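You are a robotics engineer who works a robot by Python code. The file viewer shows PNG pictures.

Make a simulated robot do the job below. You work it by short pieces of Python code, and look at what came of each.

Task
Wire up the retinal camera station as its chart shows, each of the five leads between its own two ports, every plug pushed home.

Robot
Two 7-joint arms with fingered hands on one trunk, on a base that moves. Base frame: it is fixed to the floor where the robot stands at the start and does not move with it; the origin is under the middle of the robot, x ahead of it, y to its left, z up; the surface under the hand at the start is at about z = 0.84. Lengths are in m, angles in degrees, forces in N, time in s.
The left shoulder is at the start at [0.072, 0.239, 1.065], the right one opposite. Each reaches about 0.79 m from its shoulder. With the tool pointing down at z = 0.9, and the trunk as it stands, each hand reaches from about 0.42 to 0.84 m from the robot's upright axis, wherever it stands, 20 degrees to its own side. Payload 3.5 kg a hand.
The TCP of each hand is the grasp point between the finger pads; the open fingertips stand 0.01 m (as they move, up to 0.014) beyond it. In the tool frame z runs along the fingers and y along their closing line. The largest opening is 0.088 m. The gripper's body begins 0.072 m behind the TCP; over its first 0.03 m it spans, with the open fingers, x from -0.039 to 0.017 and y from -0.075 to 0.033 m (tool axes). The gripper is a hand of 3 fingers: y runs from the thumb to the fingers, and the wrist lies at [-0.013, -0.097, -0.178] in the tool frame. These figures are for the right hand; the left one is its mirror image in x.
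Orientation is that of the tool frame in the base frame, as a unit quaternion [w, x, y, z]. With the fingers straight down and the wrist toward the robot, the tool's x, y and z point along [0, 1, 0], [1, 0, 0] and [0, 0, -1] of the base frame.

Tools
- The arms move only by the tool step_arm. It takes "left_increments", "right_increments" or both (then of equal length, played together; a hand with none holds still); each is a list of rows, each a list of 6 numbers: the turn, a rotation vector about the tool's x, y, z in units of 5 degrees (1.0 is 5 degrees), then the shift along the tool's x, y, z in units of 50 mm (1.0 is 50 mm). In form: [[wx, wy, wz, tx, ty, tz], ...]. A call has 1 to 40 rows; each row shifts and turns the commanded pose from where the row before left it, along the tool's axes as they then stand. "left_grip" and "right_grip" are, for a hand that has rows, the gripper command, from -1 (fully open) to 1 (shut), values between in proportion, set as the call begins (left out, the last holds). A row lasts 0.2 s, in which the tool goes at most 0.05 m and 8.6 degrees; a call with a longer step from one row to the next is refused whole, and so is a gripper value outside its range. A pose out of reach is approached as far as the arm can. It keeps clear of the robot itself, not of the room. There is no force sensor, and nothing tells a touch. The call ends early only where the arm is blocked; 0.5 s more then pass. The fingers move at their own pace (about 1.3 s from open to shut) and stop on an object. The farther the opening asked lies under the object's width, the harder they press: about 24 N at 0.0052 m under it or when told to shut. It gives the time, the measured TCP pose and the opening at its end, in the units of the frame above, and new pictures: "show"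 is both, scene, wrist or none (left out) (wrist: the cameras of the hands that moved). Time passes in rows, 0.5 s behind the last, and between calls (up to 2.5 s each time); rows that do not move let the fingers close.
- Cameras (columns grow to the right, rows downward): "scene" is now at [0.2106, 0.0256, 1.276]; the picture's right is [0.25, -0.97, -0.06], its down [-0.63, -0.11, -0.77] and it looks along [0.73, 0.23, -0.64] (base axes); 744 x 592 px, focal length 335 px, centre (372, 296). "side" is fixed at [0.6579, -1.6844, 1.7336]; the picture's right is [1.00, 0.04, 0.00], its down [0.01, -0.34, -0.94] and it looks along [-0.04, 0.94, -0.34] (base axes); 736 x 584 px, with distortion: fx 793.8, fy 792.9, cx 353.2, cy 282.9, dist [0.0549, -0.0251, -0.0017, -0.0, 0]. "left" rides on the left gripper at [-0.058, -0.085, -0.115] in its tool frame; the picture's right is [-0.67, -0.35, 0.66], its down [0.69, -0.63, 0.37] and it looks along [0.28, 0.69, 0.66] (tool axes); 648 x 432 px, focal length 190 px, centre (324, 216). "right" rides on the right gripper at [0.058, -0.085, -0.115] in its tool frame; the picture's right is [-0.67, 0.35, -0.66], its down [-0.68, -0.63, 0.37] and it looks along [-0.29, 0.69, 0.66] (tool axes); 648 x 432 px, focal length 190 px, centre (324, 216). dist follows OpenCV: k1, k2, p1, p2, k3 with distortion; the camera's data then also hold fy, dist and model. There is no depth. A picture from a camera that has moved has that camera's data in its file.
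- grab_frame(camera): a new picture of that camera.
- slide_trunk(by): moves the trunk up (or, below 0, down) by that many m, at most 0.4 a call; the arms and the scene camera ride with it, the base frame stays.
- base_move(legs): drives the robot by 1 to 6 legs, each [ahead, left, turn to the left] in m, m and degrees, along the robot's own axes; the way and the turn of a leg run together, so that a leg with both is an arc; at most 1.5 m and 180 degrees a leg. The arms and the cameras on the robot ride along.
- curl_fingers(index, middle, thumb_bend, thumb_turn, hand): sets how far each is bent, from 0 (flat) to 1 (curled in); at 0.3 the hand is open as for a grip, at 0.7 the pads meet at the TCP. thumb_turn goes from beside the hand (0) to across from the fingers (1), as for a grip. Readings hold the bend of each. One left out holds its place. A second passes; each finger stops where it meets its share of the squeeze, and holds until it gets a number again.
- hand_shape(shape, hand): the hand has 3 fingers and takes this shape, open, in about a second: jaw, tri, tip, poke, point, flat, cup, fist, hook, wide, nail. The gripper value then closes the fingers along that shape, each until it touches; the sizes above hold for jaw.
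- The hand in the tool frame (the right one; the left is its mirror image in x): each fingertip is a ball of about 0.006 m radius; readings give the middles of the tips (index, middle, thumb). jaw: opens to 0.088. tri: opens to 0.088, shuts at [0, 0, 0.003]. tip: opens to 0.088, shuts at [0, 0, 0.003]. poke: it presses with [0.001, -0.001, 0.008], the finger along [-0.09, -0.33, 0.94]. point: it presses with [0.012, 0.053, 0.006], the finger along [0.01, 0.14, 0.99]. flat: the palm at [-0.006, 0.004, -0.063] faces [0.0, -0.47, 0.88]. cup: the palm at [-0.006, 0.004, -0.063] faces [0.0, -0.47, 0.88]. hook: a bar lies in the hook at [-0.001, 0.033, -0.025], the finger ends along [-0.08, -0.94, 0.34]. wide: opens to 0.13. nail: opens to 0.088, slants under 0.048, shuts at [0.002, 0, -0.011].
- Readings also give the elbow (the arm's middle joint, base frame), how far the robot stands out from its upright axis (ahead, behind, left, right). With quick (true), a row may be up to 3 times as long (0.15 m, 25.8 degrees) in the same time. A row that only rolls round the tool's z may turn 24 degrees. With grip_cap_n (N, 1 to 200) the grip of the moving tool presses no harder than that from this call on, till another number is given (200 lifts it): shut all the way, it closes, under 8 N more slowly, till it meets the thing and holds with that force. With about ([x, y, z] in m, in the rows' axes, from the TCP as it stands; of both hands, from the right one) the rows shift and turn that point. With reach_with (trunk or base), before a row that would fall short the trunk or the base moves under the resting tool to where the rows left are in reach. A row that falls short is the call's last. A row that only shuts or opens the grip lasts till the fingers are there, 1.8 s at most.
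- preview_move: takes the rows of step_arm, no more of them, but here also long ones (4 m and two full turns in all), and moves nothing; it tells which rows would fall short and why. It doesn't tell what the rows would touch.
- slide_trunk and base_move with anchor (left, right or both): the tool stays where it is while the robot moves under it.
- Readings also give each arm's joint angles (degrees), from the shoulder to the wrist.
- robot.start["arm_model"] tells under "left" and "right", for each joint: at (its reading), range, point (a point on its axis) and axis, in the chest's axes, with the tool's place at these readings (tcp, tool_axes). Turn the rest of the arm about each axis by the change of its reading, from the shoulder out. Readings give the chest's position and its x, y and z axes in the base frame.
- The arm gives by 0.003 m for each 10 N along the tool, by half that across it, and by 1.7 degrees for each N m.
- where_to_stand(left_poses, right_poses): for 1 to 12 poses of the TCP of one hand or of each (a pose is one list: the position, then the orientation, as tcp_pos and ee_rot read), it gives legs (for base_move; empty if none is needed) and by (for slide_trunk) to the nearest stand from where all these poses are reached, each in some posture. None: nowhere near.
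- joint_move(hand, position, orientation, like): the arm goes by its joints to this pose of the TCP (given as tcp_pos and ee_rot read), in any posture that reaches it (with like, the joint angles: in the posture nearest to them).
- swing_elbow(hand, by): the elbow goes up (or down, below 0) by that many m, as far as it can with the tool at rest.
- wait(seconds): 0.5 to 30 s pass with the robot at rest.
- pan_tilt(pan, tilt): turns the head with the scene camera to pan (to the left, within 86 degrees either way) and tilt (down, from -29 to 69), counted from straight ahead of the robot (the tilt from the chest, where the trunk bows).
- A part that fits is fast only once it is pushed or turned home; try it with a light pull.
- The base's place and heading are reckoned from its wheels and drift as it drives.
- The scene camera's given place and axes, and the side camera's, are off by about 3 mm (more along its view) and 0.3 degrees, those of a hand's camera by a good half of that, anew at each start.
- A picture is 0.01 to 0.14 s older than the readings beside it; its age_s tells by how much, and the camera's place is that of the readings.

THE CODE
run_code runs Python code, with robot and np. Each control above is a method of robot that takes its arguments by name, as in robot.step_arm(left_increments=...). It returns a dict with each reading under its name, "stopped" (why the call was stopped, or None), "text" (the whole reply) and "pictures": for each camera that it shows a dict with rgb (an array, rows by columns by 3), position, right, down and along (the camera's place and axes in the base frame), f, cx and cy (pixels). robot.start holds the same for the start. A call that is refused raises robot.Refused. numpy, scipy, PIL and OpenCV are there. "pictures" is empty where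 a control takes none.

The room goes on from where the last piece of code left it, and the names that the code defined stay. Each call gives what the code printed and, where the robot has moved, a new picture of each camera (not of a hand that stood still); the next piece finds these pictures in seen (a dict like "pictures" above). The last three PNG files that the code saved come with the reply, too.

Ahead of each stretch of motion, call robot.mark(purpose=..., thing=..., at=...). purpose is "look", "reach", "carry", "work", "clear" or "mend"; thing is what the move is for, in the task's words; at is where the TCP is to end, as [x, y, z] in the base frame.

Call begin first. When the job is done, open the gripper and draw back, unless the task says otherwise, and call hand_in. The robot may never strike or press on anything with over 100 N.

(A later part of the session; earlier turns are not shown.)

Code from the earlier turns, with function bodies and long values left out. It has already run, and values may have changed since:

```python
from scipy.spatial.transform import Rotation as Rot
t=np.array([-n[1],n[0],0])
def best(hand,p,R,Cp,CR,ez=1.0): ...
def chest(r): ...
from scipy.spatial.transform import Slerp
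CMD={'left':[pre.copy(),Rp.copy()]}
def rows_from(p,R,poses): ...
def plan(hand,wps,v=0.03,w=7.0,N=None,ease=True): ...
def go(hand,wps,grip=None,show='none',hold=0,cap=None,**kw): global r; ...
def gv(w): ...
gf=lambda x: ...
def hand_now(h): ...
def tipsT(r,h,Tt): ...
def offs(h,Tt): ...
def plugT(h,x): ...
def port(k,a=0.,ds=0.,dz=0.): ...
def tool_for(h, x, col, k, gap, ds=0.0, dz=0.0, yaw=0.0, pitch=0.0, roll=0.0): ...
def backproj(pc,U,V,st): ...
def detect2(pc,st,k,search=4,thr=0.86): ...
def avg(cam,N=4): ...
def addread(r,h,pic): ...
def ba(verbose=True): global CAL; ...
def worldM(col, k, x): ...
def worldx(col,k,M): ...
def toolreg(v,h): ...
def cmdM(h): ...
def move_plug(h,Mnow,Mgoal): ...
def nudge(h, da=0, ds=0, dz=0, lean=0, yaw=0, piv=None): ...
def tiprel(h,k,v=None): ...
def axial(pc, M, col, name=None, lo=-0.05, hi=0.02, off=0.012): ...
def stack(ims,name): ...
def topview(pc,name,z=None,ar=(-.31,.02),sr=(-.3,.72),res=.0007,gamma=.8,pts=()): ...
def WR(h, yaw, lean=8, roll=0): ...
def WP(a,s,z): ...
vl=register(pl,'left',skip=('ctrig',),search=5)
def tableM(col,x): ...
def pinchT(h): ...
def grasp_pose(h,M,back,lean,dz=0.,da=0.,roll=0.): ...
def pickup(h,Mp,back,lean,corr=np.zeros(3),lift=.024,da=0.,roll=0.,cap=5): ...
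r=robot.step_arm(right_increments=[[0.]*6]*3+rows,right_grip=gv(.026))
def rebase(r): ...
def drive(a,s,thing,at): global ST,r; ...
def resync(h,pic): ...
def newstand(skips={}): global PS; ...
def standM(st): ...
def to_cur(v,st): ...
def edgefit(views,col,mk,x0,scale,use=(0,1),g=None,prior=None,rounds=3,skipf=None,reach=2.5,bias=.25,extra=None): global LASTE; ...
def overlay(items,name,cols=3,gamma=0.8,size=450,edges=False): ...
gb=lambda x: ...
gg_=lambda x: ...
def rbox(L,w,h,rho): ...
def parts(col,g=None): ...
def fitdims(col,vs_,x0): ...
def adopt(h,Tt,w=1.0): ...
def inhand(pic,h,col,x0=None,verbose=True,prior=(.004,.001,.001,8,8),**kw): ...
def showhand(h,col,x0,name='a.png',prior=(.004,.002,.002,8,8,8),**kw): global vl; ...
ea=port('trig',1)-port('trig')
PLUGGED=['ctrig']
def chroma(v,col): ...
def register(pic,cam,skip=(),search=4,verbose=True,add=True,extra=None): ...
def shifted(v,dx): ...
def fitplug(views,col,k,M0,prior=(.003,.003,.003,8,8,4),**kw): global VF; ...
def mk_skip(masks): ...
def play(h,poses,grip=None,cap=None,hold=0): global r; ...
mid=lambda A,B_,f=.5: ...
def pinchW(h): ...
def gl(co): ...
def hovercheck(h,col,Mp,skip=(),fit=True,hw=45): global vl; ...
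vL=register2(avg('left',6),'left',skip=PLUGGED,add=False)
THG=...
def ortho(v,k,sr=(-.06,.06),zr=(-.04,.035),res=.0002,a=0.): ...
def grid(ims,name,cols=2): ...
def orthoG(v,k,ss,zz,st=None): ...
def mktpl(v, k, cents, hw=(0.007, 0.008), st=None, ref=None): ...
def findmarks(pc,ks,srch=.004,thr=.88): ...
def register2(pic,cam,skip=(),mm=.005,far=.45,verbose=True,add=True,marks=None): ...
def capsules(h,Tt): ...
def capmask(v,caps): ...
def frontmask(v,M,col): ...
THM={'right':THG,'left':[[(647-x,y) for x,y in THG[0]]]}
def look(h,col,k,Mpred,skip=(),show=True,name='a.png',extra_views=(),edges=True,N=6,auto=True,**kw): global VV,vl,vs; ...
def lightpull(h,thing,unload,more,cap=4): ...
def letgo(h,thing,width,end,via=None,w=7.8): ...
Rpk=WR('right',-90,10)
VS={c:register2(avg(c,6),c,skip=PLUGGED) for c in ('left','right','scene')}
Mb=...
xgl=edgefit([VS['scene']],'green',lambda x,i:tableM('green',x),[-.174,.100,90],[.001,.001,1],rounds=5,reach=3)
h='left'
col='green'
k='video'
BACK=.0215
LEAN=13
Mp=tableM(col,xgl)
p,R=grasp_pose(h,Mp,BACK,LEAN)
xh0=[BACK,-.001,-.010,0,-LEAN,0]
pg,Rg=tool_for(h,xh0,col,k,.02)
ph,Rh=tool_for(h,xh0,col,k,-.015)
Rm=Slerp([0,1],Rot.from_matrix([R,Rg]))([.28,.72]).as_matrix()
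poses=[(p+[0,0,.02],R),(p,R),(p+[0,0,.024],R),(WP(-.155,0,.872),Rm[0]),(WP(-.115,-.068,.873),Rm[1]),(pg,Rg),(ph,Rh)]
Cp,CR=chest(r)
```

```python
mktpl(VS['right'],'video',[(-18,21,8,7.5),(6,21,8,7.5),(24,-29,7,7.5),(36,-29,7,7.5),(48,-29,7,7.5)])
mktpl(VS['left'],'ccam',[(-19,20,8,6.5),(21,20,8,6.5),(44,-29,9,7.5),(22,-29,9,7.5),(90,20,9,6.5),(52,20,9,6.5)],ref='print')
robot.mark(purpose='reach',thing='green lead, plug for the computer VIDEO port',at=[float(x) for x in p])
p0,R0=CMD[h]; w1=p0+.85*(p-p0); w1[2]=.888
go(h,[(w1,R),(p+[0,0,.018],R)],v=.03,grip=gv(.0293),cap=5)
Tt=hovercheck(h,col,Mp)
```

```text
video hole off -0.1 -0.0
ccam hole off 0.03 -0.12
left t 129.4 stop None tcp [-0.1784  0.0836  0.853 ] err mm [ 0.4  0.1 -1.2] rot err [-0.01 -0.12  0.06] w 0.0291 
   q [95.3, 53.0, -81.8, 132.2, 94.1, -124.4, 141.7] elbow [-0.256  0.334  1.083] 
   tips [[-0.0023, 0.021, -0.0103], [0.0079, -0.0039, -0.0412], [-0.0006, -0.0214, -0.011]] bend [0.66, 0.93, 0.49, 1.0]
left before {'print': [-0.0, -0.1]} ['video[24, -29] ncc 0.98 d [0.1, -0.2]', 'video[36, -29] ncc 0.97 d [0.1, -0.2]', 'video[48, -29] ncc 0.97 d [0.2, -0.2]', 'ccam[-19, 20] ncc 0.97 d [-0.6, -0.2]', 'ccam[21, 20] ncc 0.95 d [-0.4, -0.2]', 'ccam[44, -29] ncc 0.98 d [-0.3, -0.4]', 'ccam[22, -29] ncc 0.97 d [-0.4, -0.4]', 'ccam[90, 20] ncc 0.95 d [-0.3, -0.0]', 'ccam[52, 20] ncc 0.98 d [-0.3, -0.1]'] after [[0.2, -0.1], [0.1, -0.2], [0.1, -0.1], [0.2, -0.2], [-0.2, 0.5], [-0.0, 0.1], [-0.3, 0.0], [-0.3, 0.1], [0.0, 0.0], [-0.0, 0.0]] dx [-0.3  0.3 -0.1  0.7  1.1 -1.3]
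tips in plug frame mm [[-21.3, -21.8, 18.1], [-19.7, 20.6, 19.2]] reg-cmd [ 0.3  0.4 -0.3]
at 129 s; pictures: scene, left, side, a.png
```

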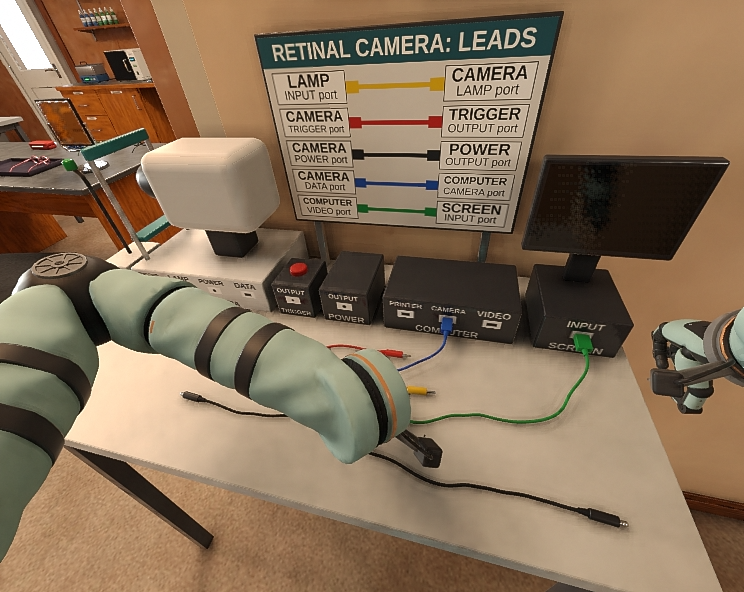

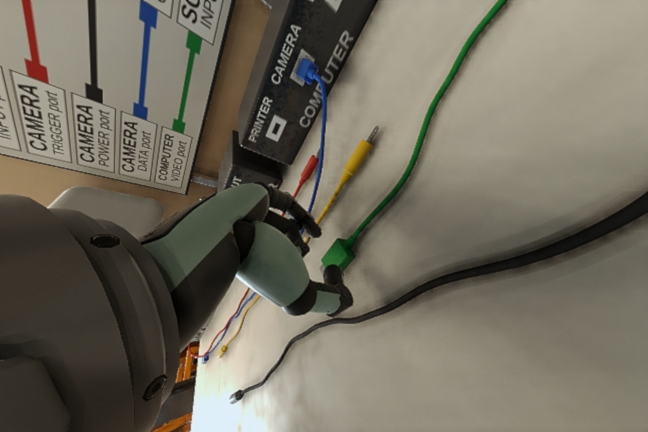

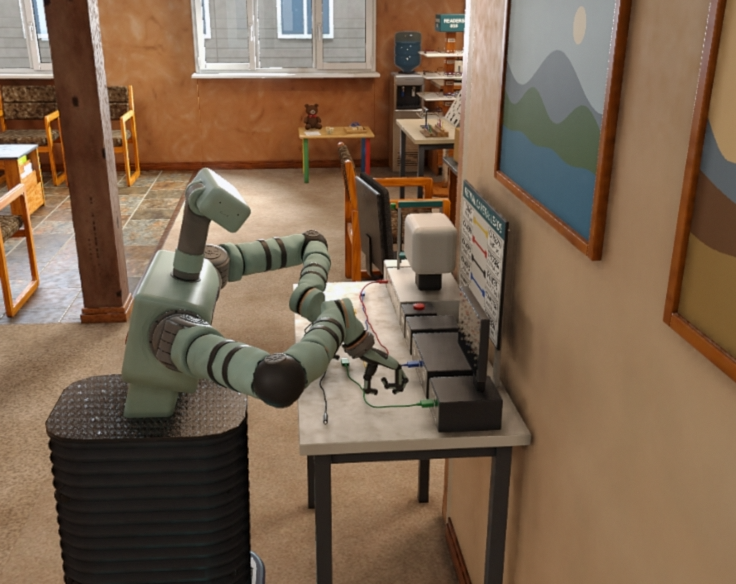

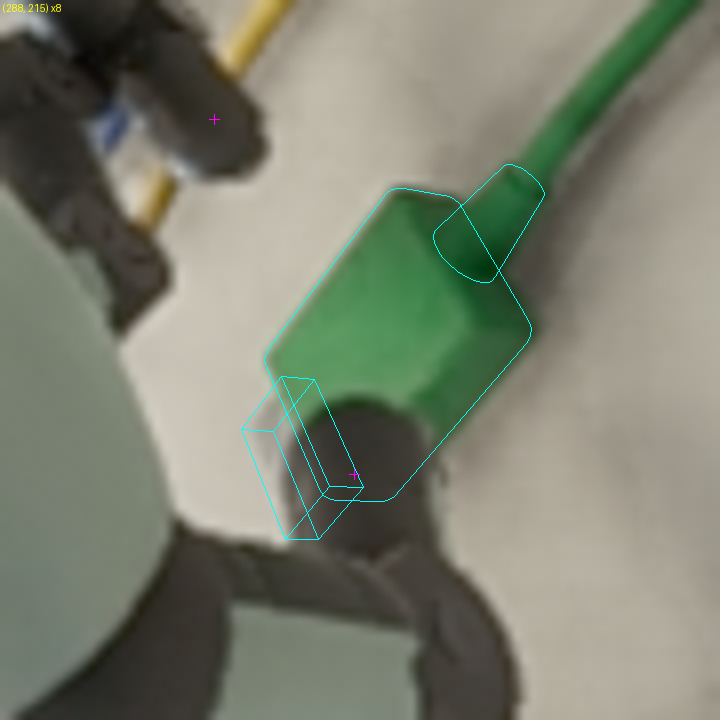

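```python
adopt(h,Tt,1)
pickup(h,Mp,BACK,LEAN,lift=.024,corr=-.0005*t)
THM['left']=[[(647-x,y+3) for x,y in THG[0]]]
xh=showhand(h,col,[BACK,-.0015,-.010,0,-LEAN,0],rounds=4,reach=3.5,skipf=mk_skip({0:THM[h]}))
```

```text
left t 130.7 stop None tcp [-0.1778  0.0823  0.8371] err mm [ 1.  -0.7  0.9] rot err [-0.01 -0.12  0.06] w 0.0295 
   q [93.0, 51.7, -82.9, 131.2, 90.7, -123.8, 141.7] elbow [-0.255  0.332  1.07 ] 
   tips [[-0.0009, 0.0205, -0.0102], [0.0079, -0.0039, -0.0412], [-0.0006, -0.0214, -0.011]] bend [0.67, 0.93, 0.49, 1.0]
left t 132.0 stop None tcp [-0.178   0.0827  0.8369] err mm [ 0.7 -0.3  0.7] rot err [-0.01 -0.12  0.06] w 0.0168 
   q [93.0, 51.8, -82.9, 131.2, 90.6, -123.8, 141.7] elbow [-0.257  0.334  1.071] 
   tips [[-0.0034, 0.0132, -0.0113], [0.0071, -0.0032, -0.0433], [-0.0013, -0.0163, -0.012]] bend [0.73, 0.96, 0.5, 1.0]
left t 133.0 stop None tcp [-0.1787  0.0828  0.8594] err mm [ 0.1 -0.2 -0.8] rot err [-0.01 -0.12  0.06] w 0.0158 
   q [96.5, 53.2, -81.7, 132.4, 95.3, -124.3, 141.9] elbow [-0.259  0.335  1.086] 
   tips [[-0.0016, 0.0128, -0.0096], [0.0066, -0.0027, -0.0444], [-0.0013, -0.0163, -0.012]] bend [0.72, 0.97, 0.5, 1.0]
edges [40] med 0.13 x [0.021, -0.0014, -0.0088, -0.6643, -13.8281, 2.0392] sd [0.0008, 0.0013, 0.0013, 1.4535, 1.9619, 2.5184] bias [-0.33]
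at 133 s; pictures: scene, left, side, a.png
```

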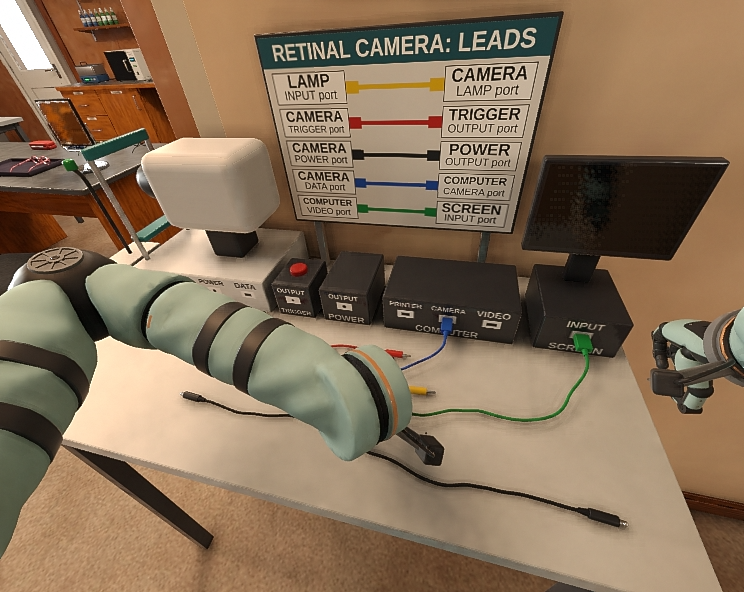

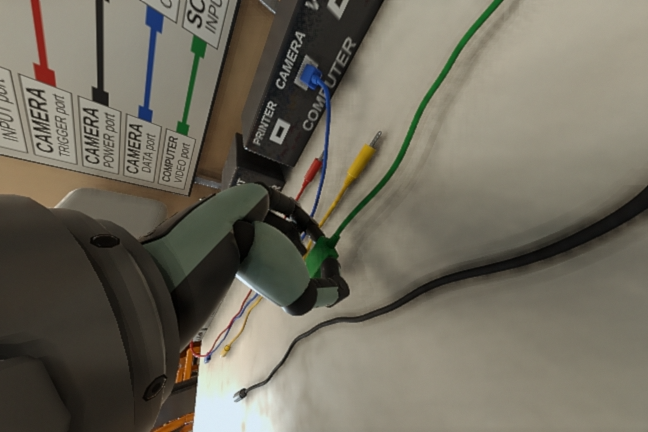

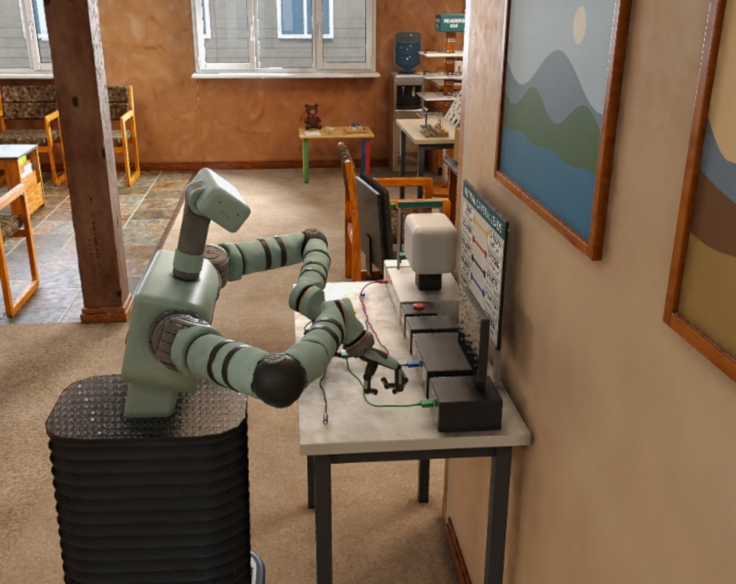

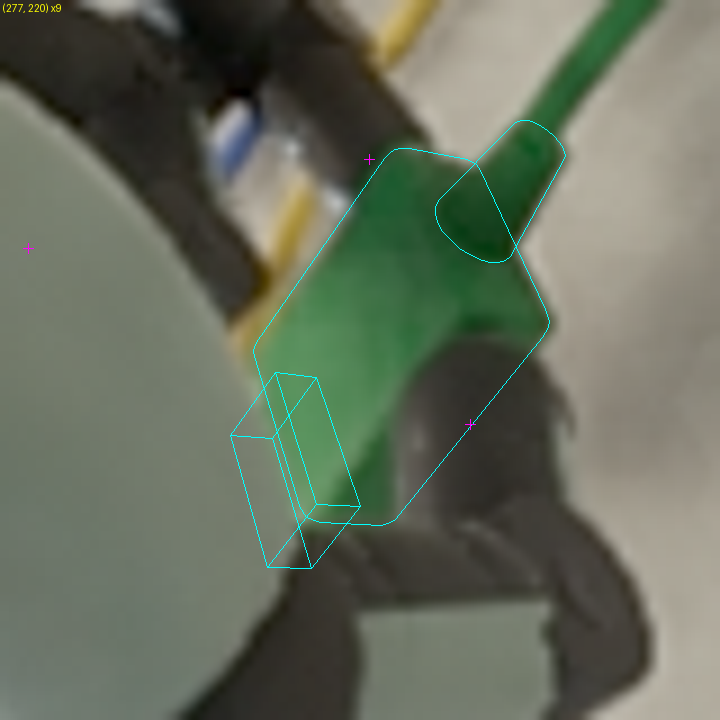

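```python
pg,Rg=tool_for(h,xh,col,k,.010)
p0,R0=CMD[h]
Rm=Slerp([0,1],Rot.from_matrix([R0,Rg]))([.3,.75,.98]).as_matrix()
robot.mark(purpose='carry',thing='green lead, plug for the computer VIDEO port',at=[float(x) for x in pg])
go(h,[(WP(-.156,0.0,.873),Rm[0]),(WP(-.112,-.068,.875),Rm[1]),(pg-ea*.02,Rm[2]),(pg,Rg)],w=7.8,v=.03,grip=1,cap=12)
M,xw=look(h,col,k,cmdM(h)@plugT(h,xh),reach=3.5,extra_views=('right',))
```

```text
left t 136.3 stop None tcp [-0.0411 -0.0855  0.8748] err mm [-1.1 -1.8  1.2] rot err [-0.15 -0.04 -0.31] w 0.014 
   q [86.3, 33.3, -57.6, 81.1, 102.7, -67.9, -14.6] elbow [-0.239  0.256  1.013] 
   tips [[-0.0022, 0.0119, -0.0104], [0.0071, -0.0026, -0.0484], [-0.0016, -0.0145, -0.0122]] bend [0.73, 1.0, 0.5, 1.0]
left before {} ['video[24, -29] ncc 0.93 d [1.4, -0.9]', 'video[36, -29] ncc 0.94 d [1.2, -0.9]', 'video[48, -29] ncc 0.95 d [1.3, -0.9]', 'ccam[-19, 20] ncc 0.95 d [0.4, -1.1]'] after [[-0.1, -0.3], [0.0, -0.1], [-0.1, -0.4], [0.1, 1.1]] dx [-1.  -0.9 -0.2  1.5 -1.4 -0.6]
   edges [45, 15, 41] med 0.13 bias [-0.1  -0.07  0.06] cam chi [0.9, 0.2, 0.6]
   tip mm [-11.6  -1.3   3.1] yaw,pitch,roll [ 0.1  4.9 -0.8] sd [0.4 0.3 0.4] [0.2 0.4 0.9]
   in hand: front [19.2 -1.3 -5.2] axis [0.988 0.014 0.156] reg-cmd [-2.1 -1.5  0.8] 
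   tips [[-42.5, -14.7, 2.8], [-42.7, 1.5, 41.3], [-42.7, 11.7, 3.6]]
at 136 s; pictures: scene, left, side, a.png
```

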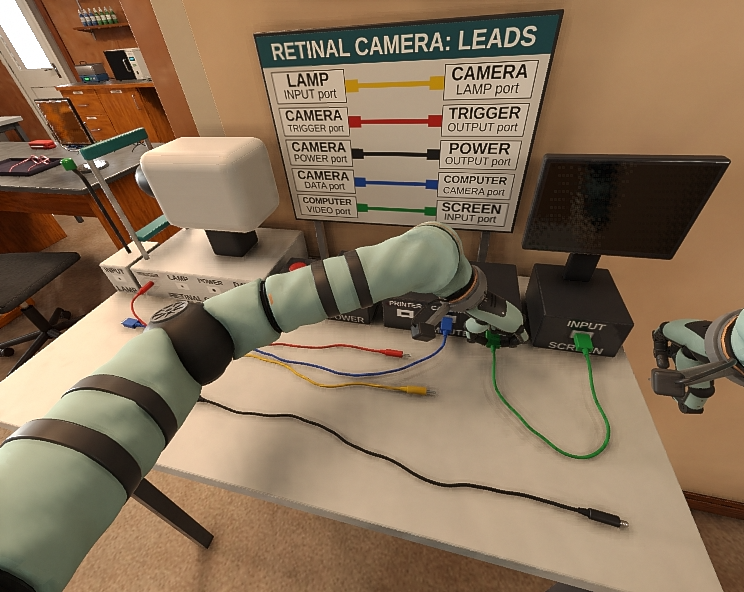

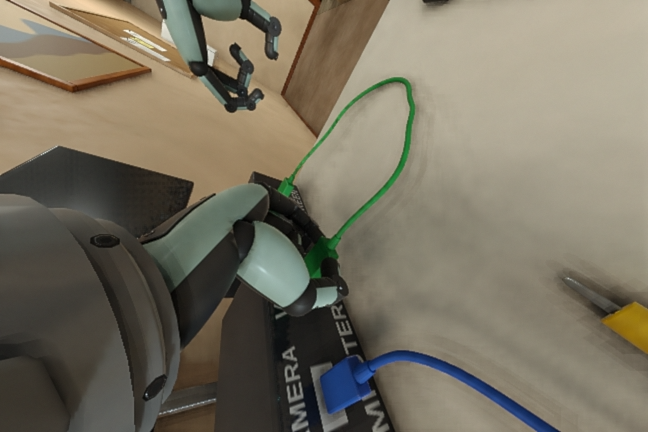

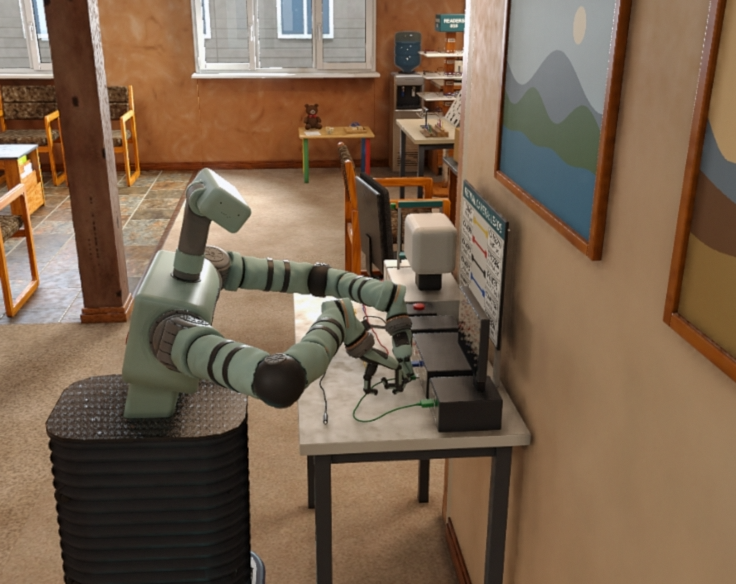

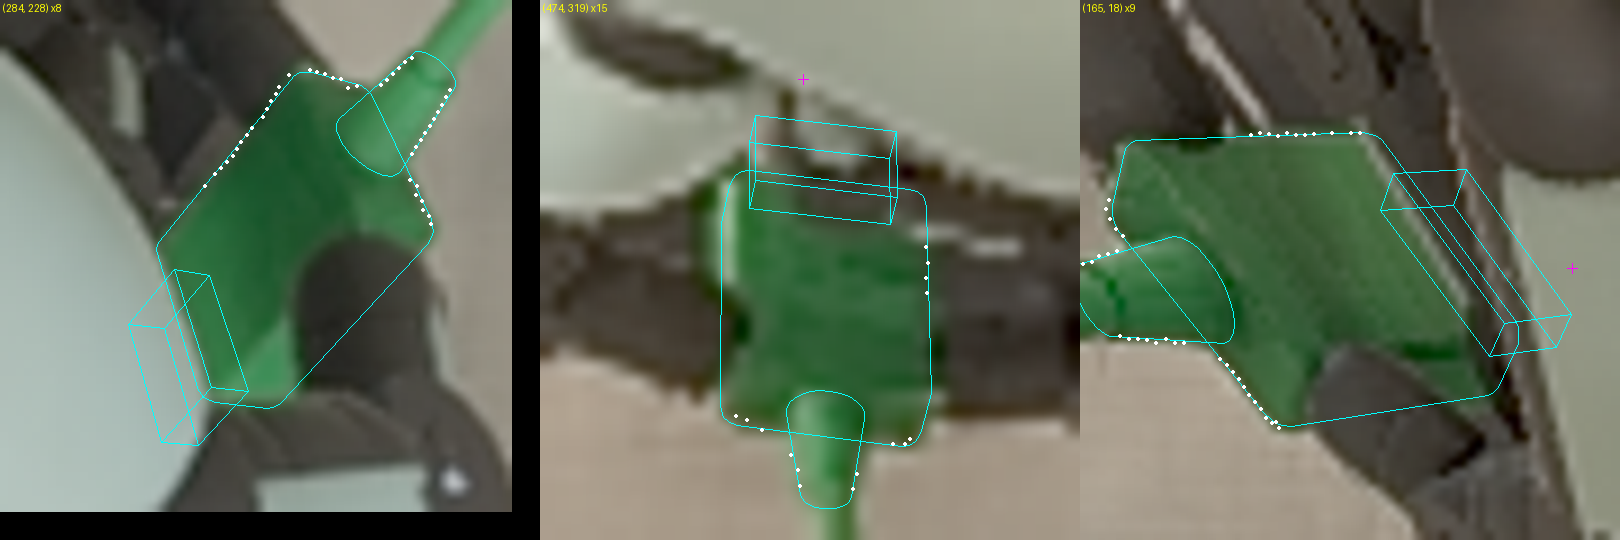

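```python
stack([axial(vl,worldM('blue','ccam',[.010,0,0,0,0,0]),'blue',off=.016)],'b.png')
Mg=worldM(col,k,[-.0025,0,0,0,0,0])
pg,Rg=move_plug(h,M,Mg)
robot.mark(purpose='carry',thing='green lead, plug for the computer VIDEO port',at=[float(x) for x in pg])
go(h,[(pg,Rg)],N=3)
M,xw=look(h,col,k,Mg,reach=3,extra_views=('right',))
```

```text
left t 137.5 stop None tcp [-0.0325 -0.0836  0.8734] err mm [-0.8 -1.3  0.8] rot err [ 0.09  0.09 -0.02] w 0.0143 
   q [88.1, 30.7, -57.0, 72.8, 110.1, -72.5, -18.0] elbow [-0.233  0.243  1.021] 
   tips [[-0.0022, 0.0119, -0.0104], [0.0071, -0.0026, -0.0484], [-0.002, -0.016, -0.0113]] bend [0.73, 1.0, 0.5, 1.0]
left before {} ['video[36, -29] ncc 0.93 d [0.1, -1.6]', 'video[48, -29] ncc 0.91 d [0.2, -1.6]', 'ccam[-19, 20] ncc 0.95 d [-0.6, -1.4]'] after [[-0.1, -0.3], [-0.1, -0.3], [0.1, 0.9]] dx [-1.   0.1 -0.4  0.7 -1.2 -0.4]
   edges [45, 11, 38] med 0.11 bias [-0.06  0.01  0.17] cam chi [0.6, 0.3, 0.4]
   tip mm [-0.6  1.5  1.5] yaw,pitch,roll [ 0.1  2.5 -0.7] sd [0.4 0.3 0.4] [0.3 0.4 0.9]
   in hand: front [19.1 -1.5 -5.9] axis [0.993 0.012 0.116] reg-cmd [ 0.1 -0.3  1.3] 
   tips [[-31.2, -12.2, 2.5], [-28.2, 3.3, 41.1], [-31.5, 15.7, 2.7]]
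at 137 s; pictures: scene, left, side, b.png, a.png
```

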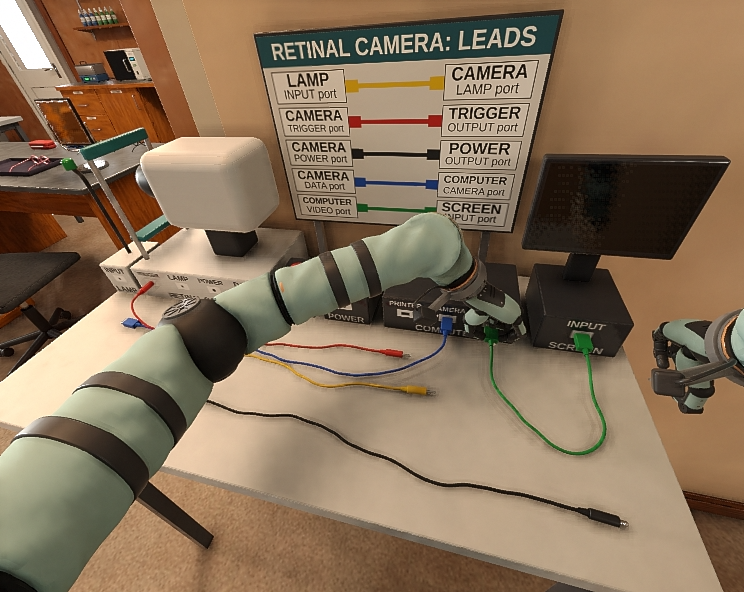

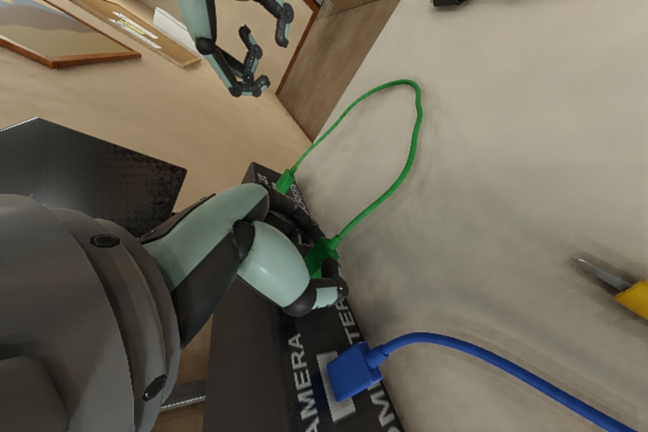

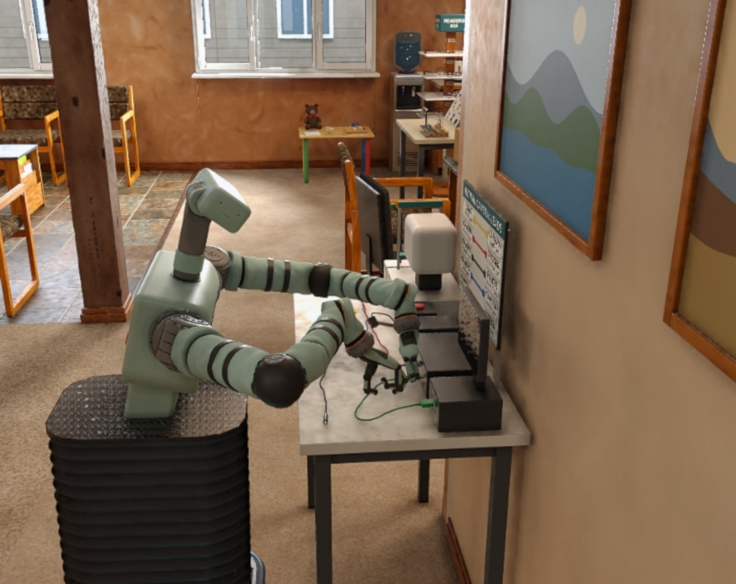

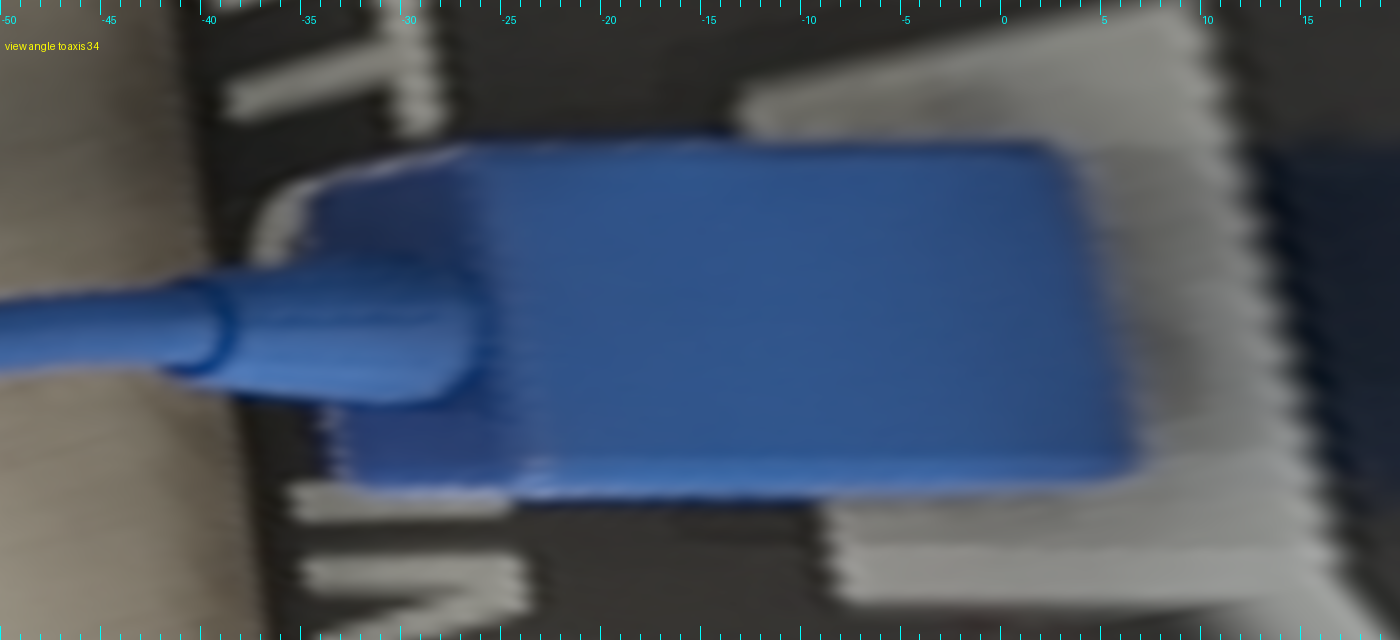

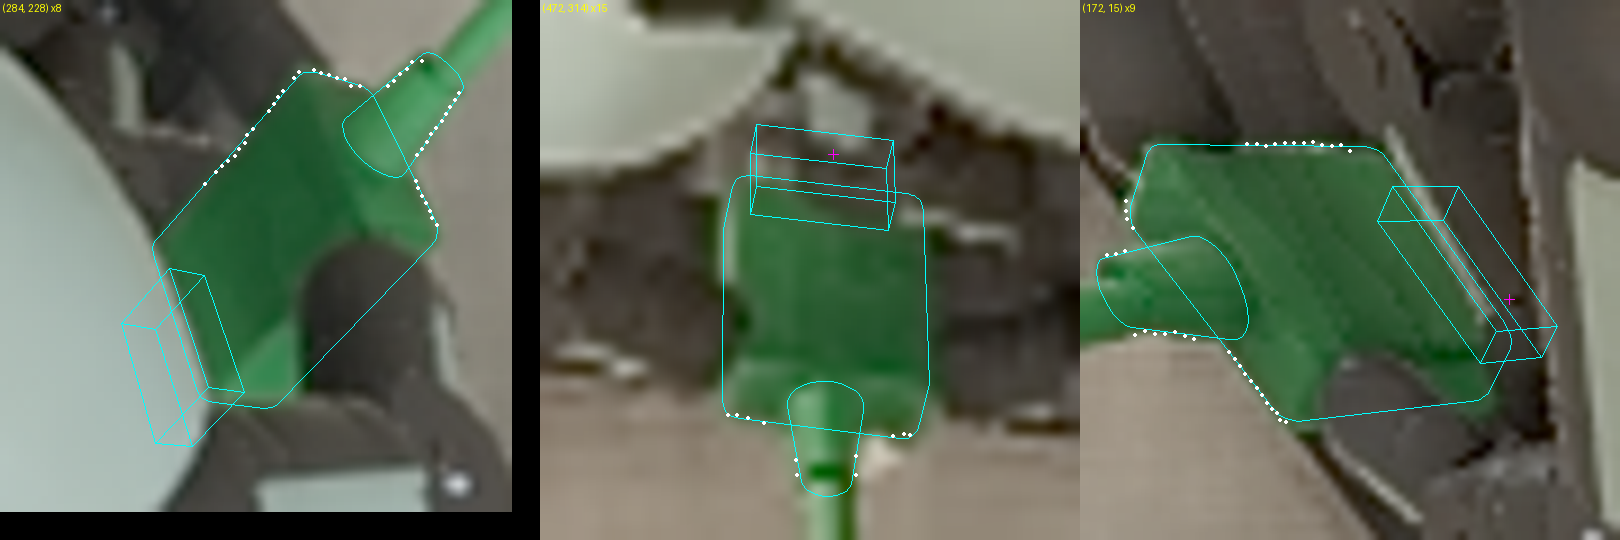

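```python
wp=[move_plug(h,M,worldM(col,k,x)) for x in ([-.0012,.0003,-.0001,0,1.,-.3],[.0035,.0003,.0002,0,1.,-.3])]
robot.mark(purpose='work',thing='green lead, plug into the computer VIDEO port',at=[float(x) for x in wp[-1][0]])
play(h,[wp[0],mid(wp[0],wp[1],.1),mid(wp[0],wp[1],.55),wp[1]])
M,xw=look(h,col,k,worldM(col,k,[.0015,0,0,0,0,0]),reach=3,extra_views=('right',))
```

```text
left t 138.7 stop None tcp [-0.0288 -0.0852  0.8733] err mm [-0.9 -1.8  1.4] rot err [-0.17  0.08 -0.18] w 0.0147 
   q [88.8, 29.4, -56.8, 69.5, 112.4, -74.2, -18.9] elbow [-0.23   0.235  1.02 ] 
   tips [[-0.0022, 0.0119, -0.0104], [0.0071, -0.0026, -0.0484], [-0.002, -0.016, -0.0113]] bend [0.73, 1.0, 0.5, 1.0]
left before {} ['video[36, -29] ncc 0.93 d [-0.3, -0.6]', 'video[48, -29] ncc 0.92 d [-0.3, -0.7]', 'ccam[-19, 20] ncc 0.95 d [-1.1, -0.7]'] after [[-0.0, -0.3], [-0.1, -0.3], [0.1, 1.1]] dx [-0.3  0.4 -0.6  0.6 -0.8 -0.6]
   edges [43, 14, 40] med 0.1 bias [-0.05 -0.03  0.13] cam chi [0.6, 0.3, 0.8]
   tip mm [1.3 0.2 1.3] yaw,pitch,roll [ 1.3  2.2 -0.2] sd [0.4 0.3 0.4] [0.3 0.4 0.9]
   in hand: front [18.3 -2.  -6.6] axis [ 0.996 -0.008  0.093] reg-cmd [-1.1 -1.   1.7] 
   tips [[-28.3, -14.1, 2.3], [-24.2, 1.2, 40.9], [-28.6, 13.8, 2.7]]
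at 139 s; pictures: scene, side, a.png
```

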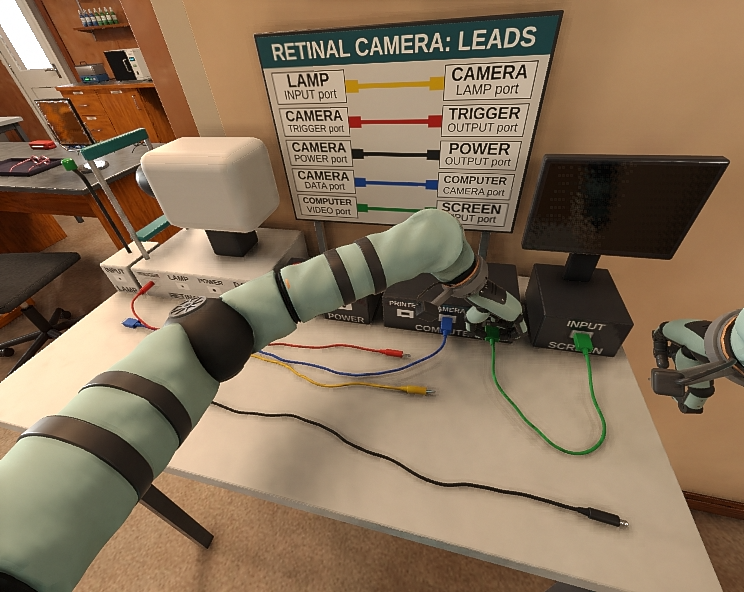

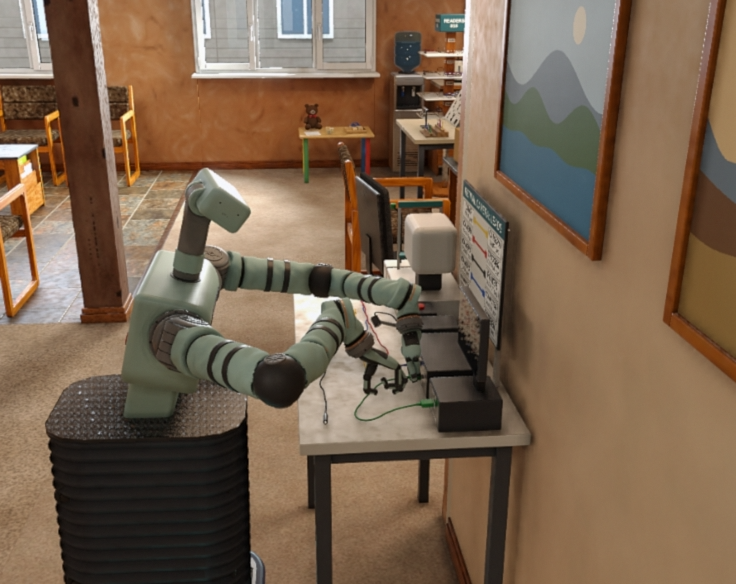

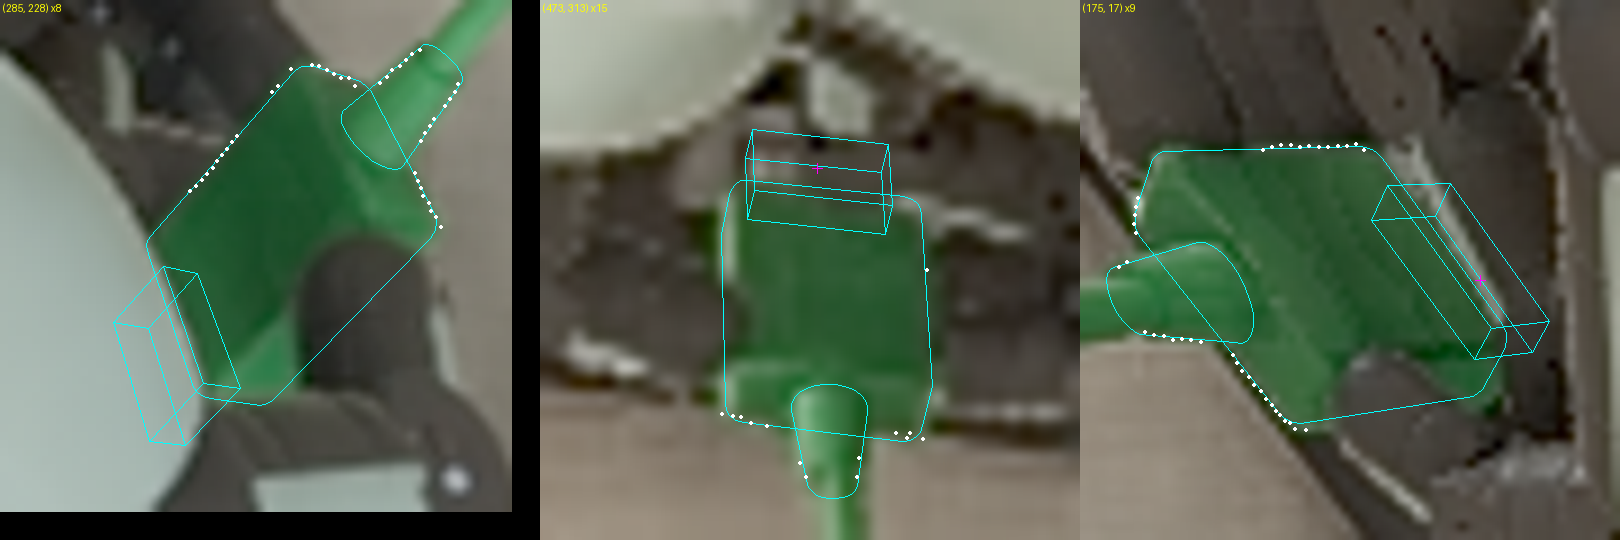

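```python
A=tuple(CMD[h]); Bk=nudge(h,da=.0125,dz=-.001,lean=4,piv=pinchW(h))
robot.mark(purpose='work',thing='green lead, push the plug home in the computer VIDEO port',at=[float(x) for x in Bk[0]])
play(h,[A]+plan(h,[Bk],N=7)[1],grip=1,cap=20)
M,xw=look(h,col,k,worldM(col,k,[.0075,0,0,0,0,0]),reach=4,extra_views=('right',))
```

```text
left t 140.6 stop None tcp [-0.0171 -0.0832  0.8733] err mm [-2.5  0.1  2.1] rot err [-0.3  -0.01 -0.02] w 0.0139 
   q [88.3, 29.2, -56.5, 69.2, 108.7, -71.7, -21.5] elbow [-0.232  0.233  1.016] 
   tips [[-0.0041, 0.011, -0.0105], [0.0071, -0.0026, -0.0484], [-0.0036, -0.0154, -0.0114]] bend [0.73, 1.0, 0.5, 1.0]
left before {} ['video[36, -29] ncc 0.94 d [0.2, -0.1]', 'video[48, -29] ncc 0.91 d [0.2, -0.1]', 'ccam[-19, 20] ncc 0.94 d [-0.5, -0.1]'] after [[-0.1, -0.2], [-0.1, -0.3], [0.2, 0.8]] dx [-0.1  0.1 -0.1  0.6 -0.7 -0.6]
   edges [43, 9, 31] med 0.09 bias [0.05 0.09 0.33] cam chi [0.2, 0.2, 0.2]
   tip mm [ 8.4 -0.   1. ] yaw,pitch,roll [-0.4  3.4 -3.1] sd [0.3 0.2 0.3] [0.3 0.4 1. ]
   in hand: front [15.5 -1.6 -5.7] axis [0.99  0.016 0.14 ] reg-cmd [-4.1 -0.5  2.2] 
   tips [[-20.7, -12.7, 1.6], [-17.3, 1.9, 40.6], [-20.6, 13.8, 1.9]]
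at 141 s; pictures: scene, left, side, a.png
```

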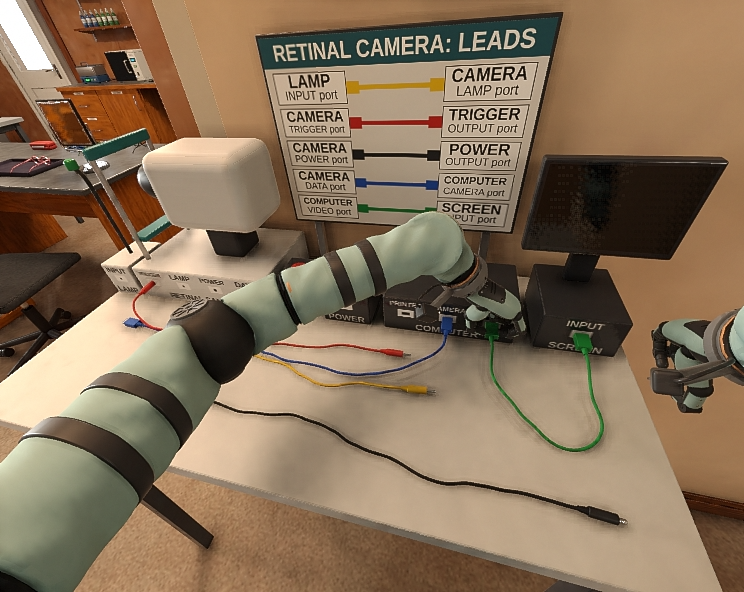

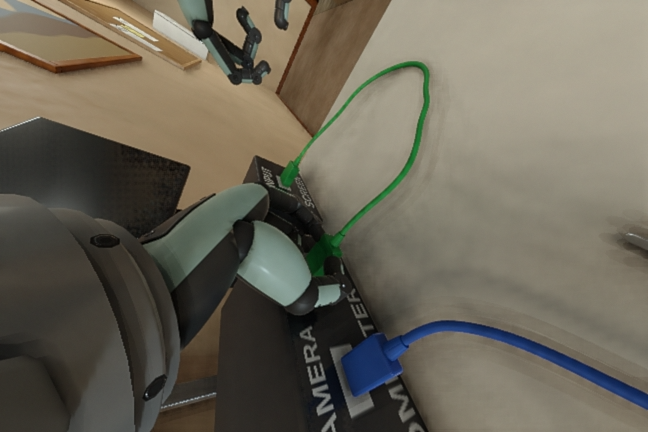

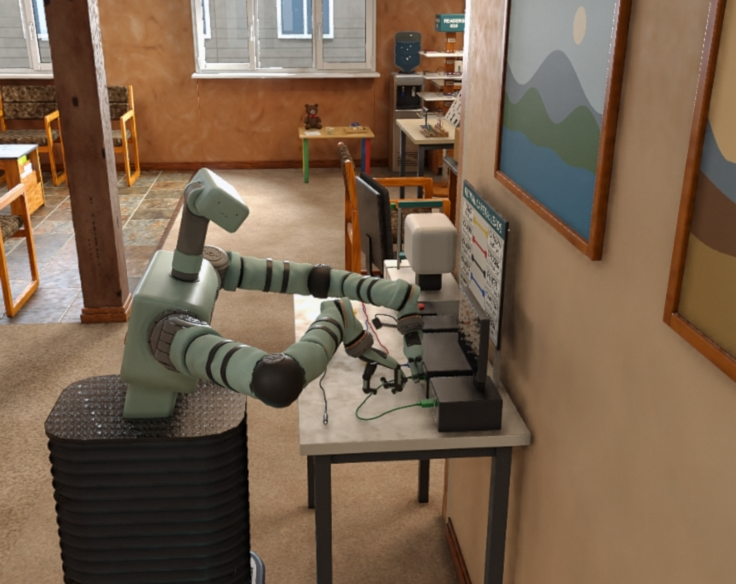

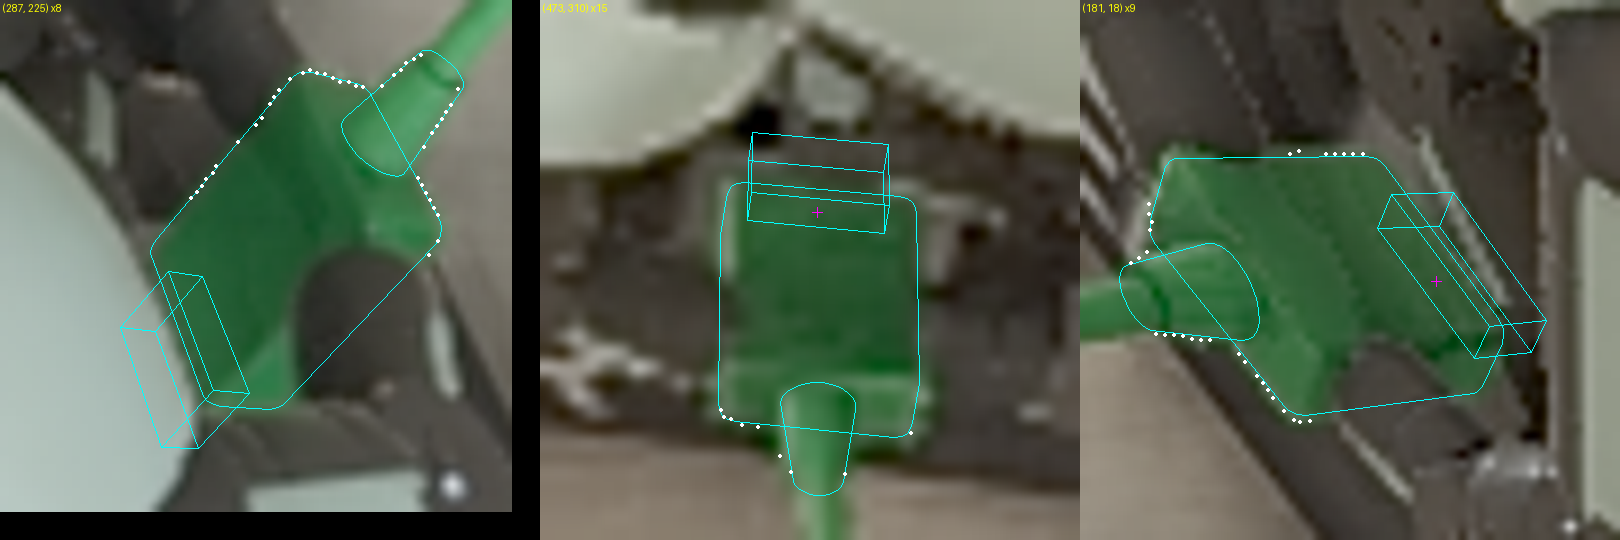

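```python
go(h,[nudge(h,da=.0024,dz=.0008)],N=2)
M,xw=look(h,col,k,worldM(col,k,[.0086,0,0,0,0,0]),reach=3,extra_views=('right',),show=False)
if xw[0]>.0081:
    lightpull(h,'green lead, light pull on the plug in the computer VIDEO port',.0055,.0065)
    M,xw=look(h,col,k,worldM(col,k,[.0086,0,0,0,0,0]),reach=3,extra_views=('right',))
```

```text
left t 141.3 stop None tcp [-0.0172 -0.084   0.8742] err mm [-5.  -0.7  2.2] rot err [-0.43 -0.03  0.09] w 0.014 
   q [88.5, 28.7, -56.3, 68.1, 109.1, -71.9, -22.2] elbow [-0.232  0.23   1.018] 
   tips [[-0.0041, 0.011, -0.0105], [0.0071, -0.0026, -0.0484], [-0.0057, -0.0165, -0.0108]] bend [0.73, 1.0, 0.5, 1.0]
left before {} ['video[36, -29] ncc 0.94 d [0.9, -0.1]', 'video[48, -29] ncc 0.89 d [0.8, -0.1]', 'ccam[-19, 20] ncc 0.94 d [0.2, -0.2]'] after [[-0.1, -0.3], [-0.1, -0.3], [0.2, 0.7]] dx [-0.3 -0.4  0.1  1.  -0.8 -0.6]
   edges [45, 11, 26] med 0.09 bias [0.06 0.24 0.32] cam chi [0.4, 0.3, 0.1]
   tip mm [8.5 0.2 0.8] yaw,pitch,roll [-0.   2.  -3.7] sd [0.3 0.2 0.3] [0.3 0.4 1. ]
   in hand: front [13.8 -2.1 -5.6] axis [0.986 0.007 0.164] reg-cmd [-4.8 -0.8  1.9] 
   tips [[-18.9, -12.9, 2.0], [-15.5, 1.6, 41.1], [-20.7, 14.5, 1.4]]
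left t 142.0 stop None tcp [-0.0174 -0.0846  0.8734] err mm [ 0.3 -1.2  1.4] rot err [-0.4  -0.01 -0.15] w 0.014 
   q [88.4, 29.4, -56.4, 69.9, 108.5, -71.7, -20.9] elbow [-0.231  0.232  1.015] 
   tips [[-0.0041, 0.011, -0.0105], [0.0071, -0.0026, -0.0484], [-0.0035, -0.0163, -0.0111]] bend [0.73, 1.0, 0.5, 1.0]
left t 143.2 stop None tcp [-0.0219 -0.0824  0.8733] err mm [2.3 1.  1.3] rot err [-0.28 -0.12 -0.14] w 0.0149 
   q [88.0, 30.2, -56.7, 71.9, 108.0, -71.5, -19.6] elbow [-0.234  0.238  1.018] 
   tips [[-0.0023, 0.0129, -0.0097], [0.0071, -0.0026, -0.0484], [-0.0009, -0.0162, -0.011]] bend [0.72, 1.0, 0.5, 1.0]
left before {} ['video[36, -29] ncc 0.94 d [0.9, -0.5]', 'video[48, -29] ncc 0.92 d [1.0, -0.4]', 'ccam[-19, 20] ncc 0.94 d [0.3, -0.3]'] after [[-0.1, -0.3], [-0.2, -0.4], [0.3, 0.8]] dx [-0.5 -0.3  0.3  1.1 -1.  -0.5]
   edges [42, 13, 40] med 0.13 bias [0.02 0.08 0.42] cam chi [0.4, 0.2, 0.3]
   tip mm [8.  0.  1.5] yaw,pitch,roll [-0.6  5.  -1. ] sd [0.4 0.3 0.4] [0.3 0.4 0.9]
   in hand: front [19.  -0.8 -6.3] axis [0.994 0.022 0.11 ] reg-cmd [1.8 0.3 0.4] 
   tips [[-22.4, -13.8, 0.2], [-20.9, 2.6, 39.6], [-21.5, 15.3, 1.1]]
at 143 s; pictures: scene, left, side, a.png
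```

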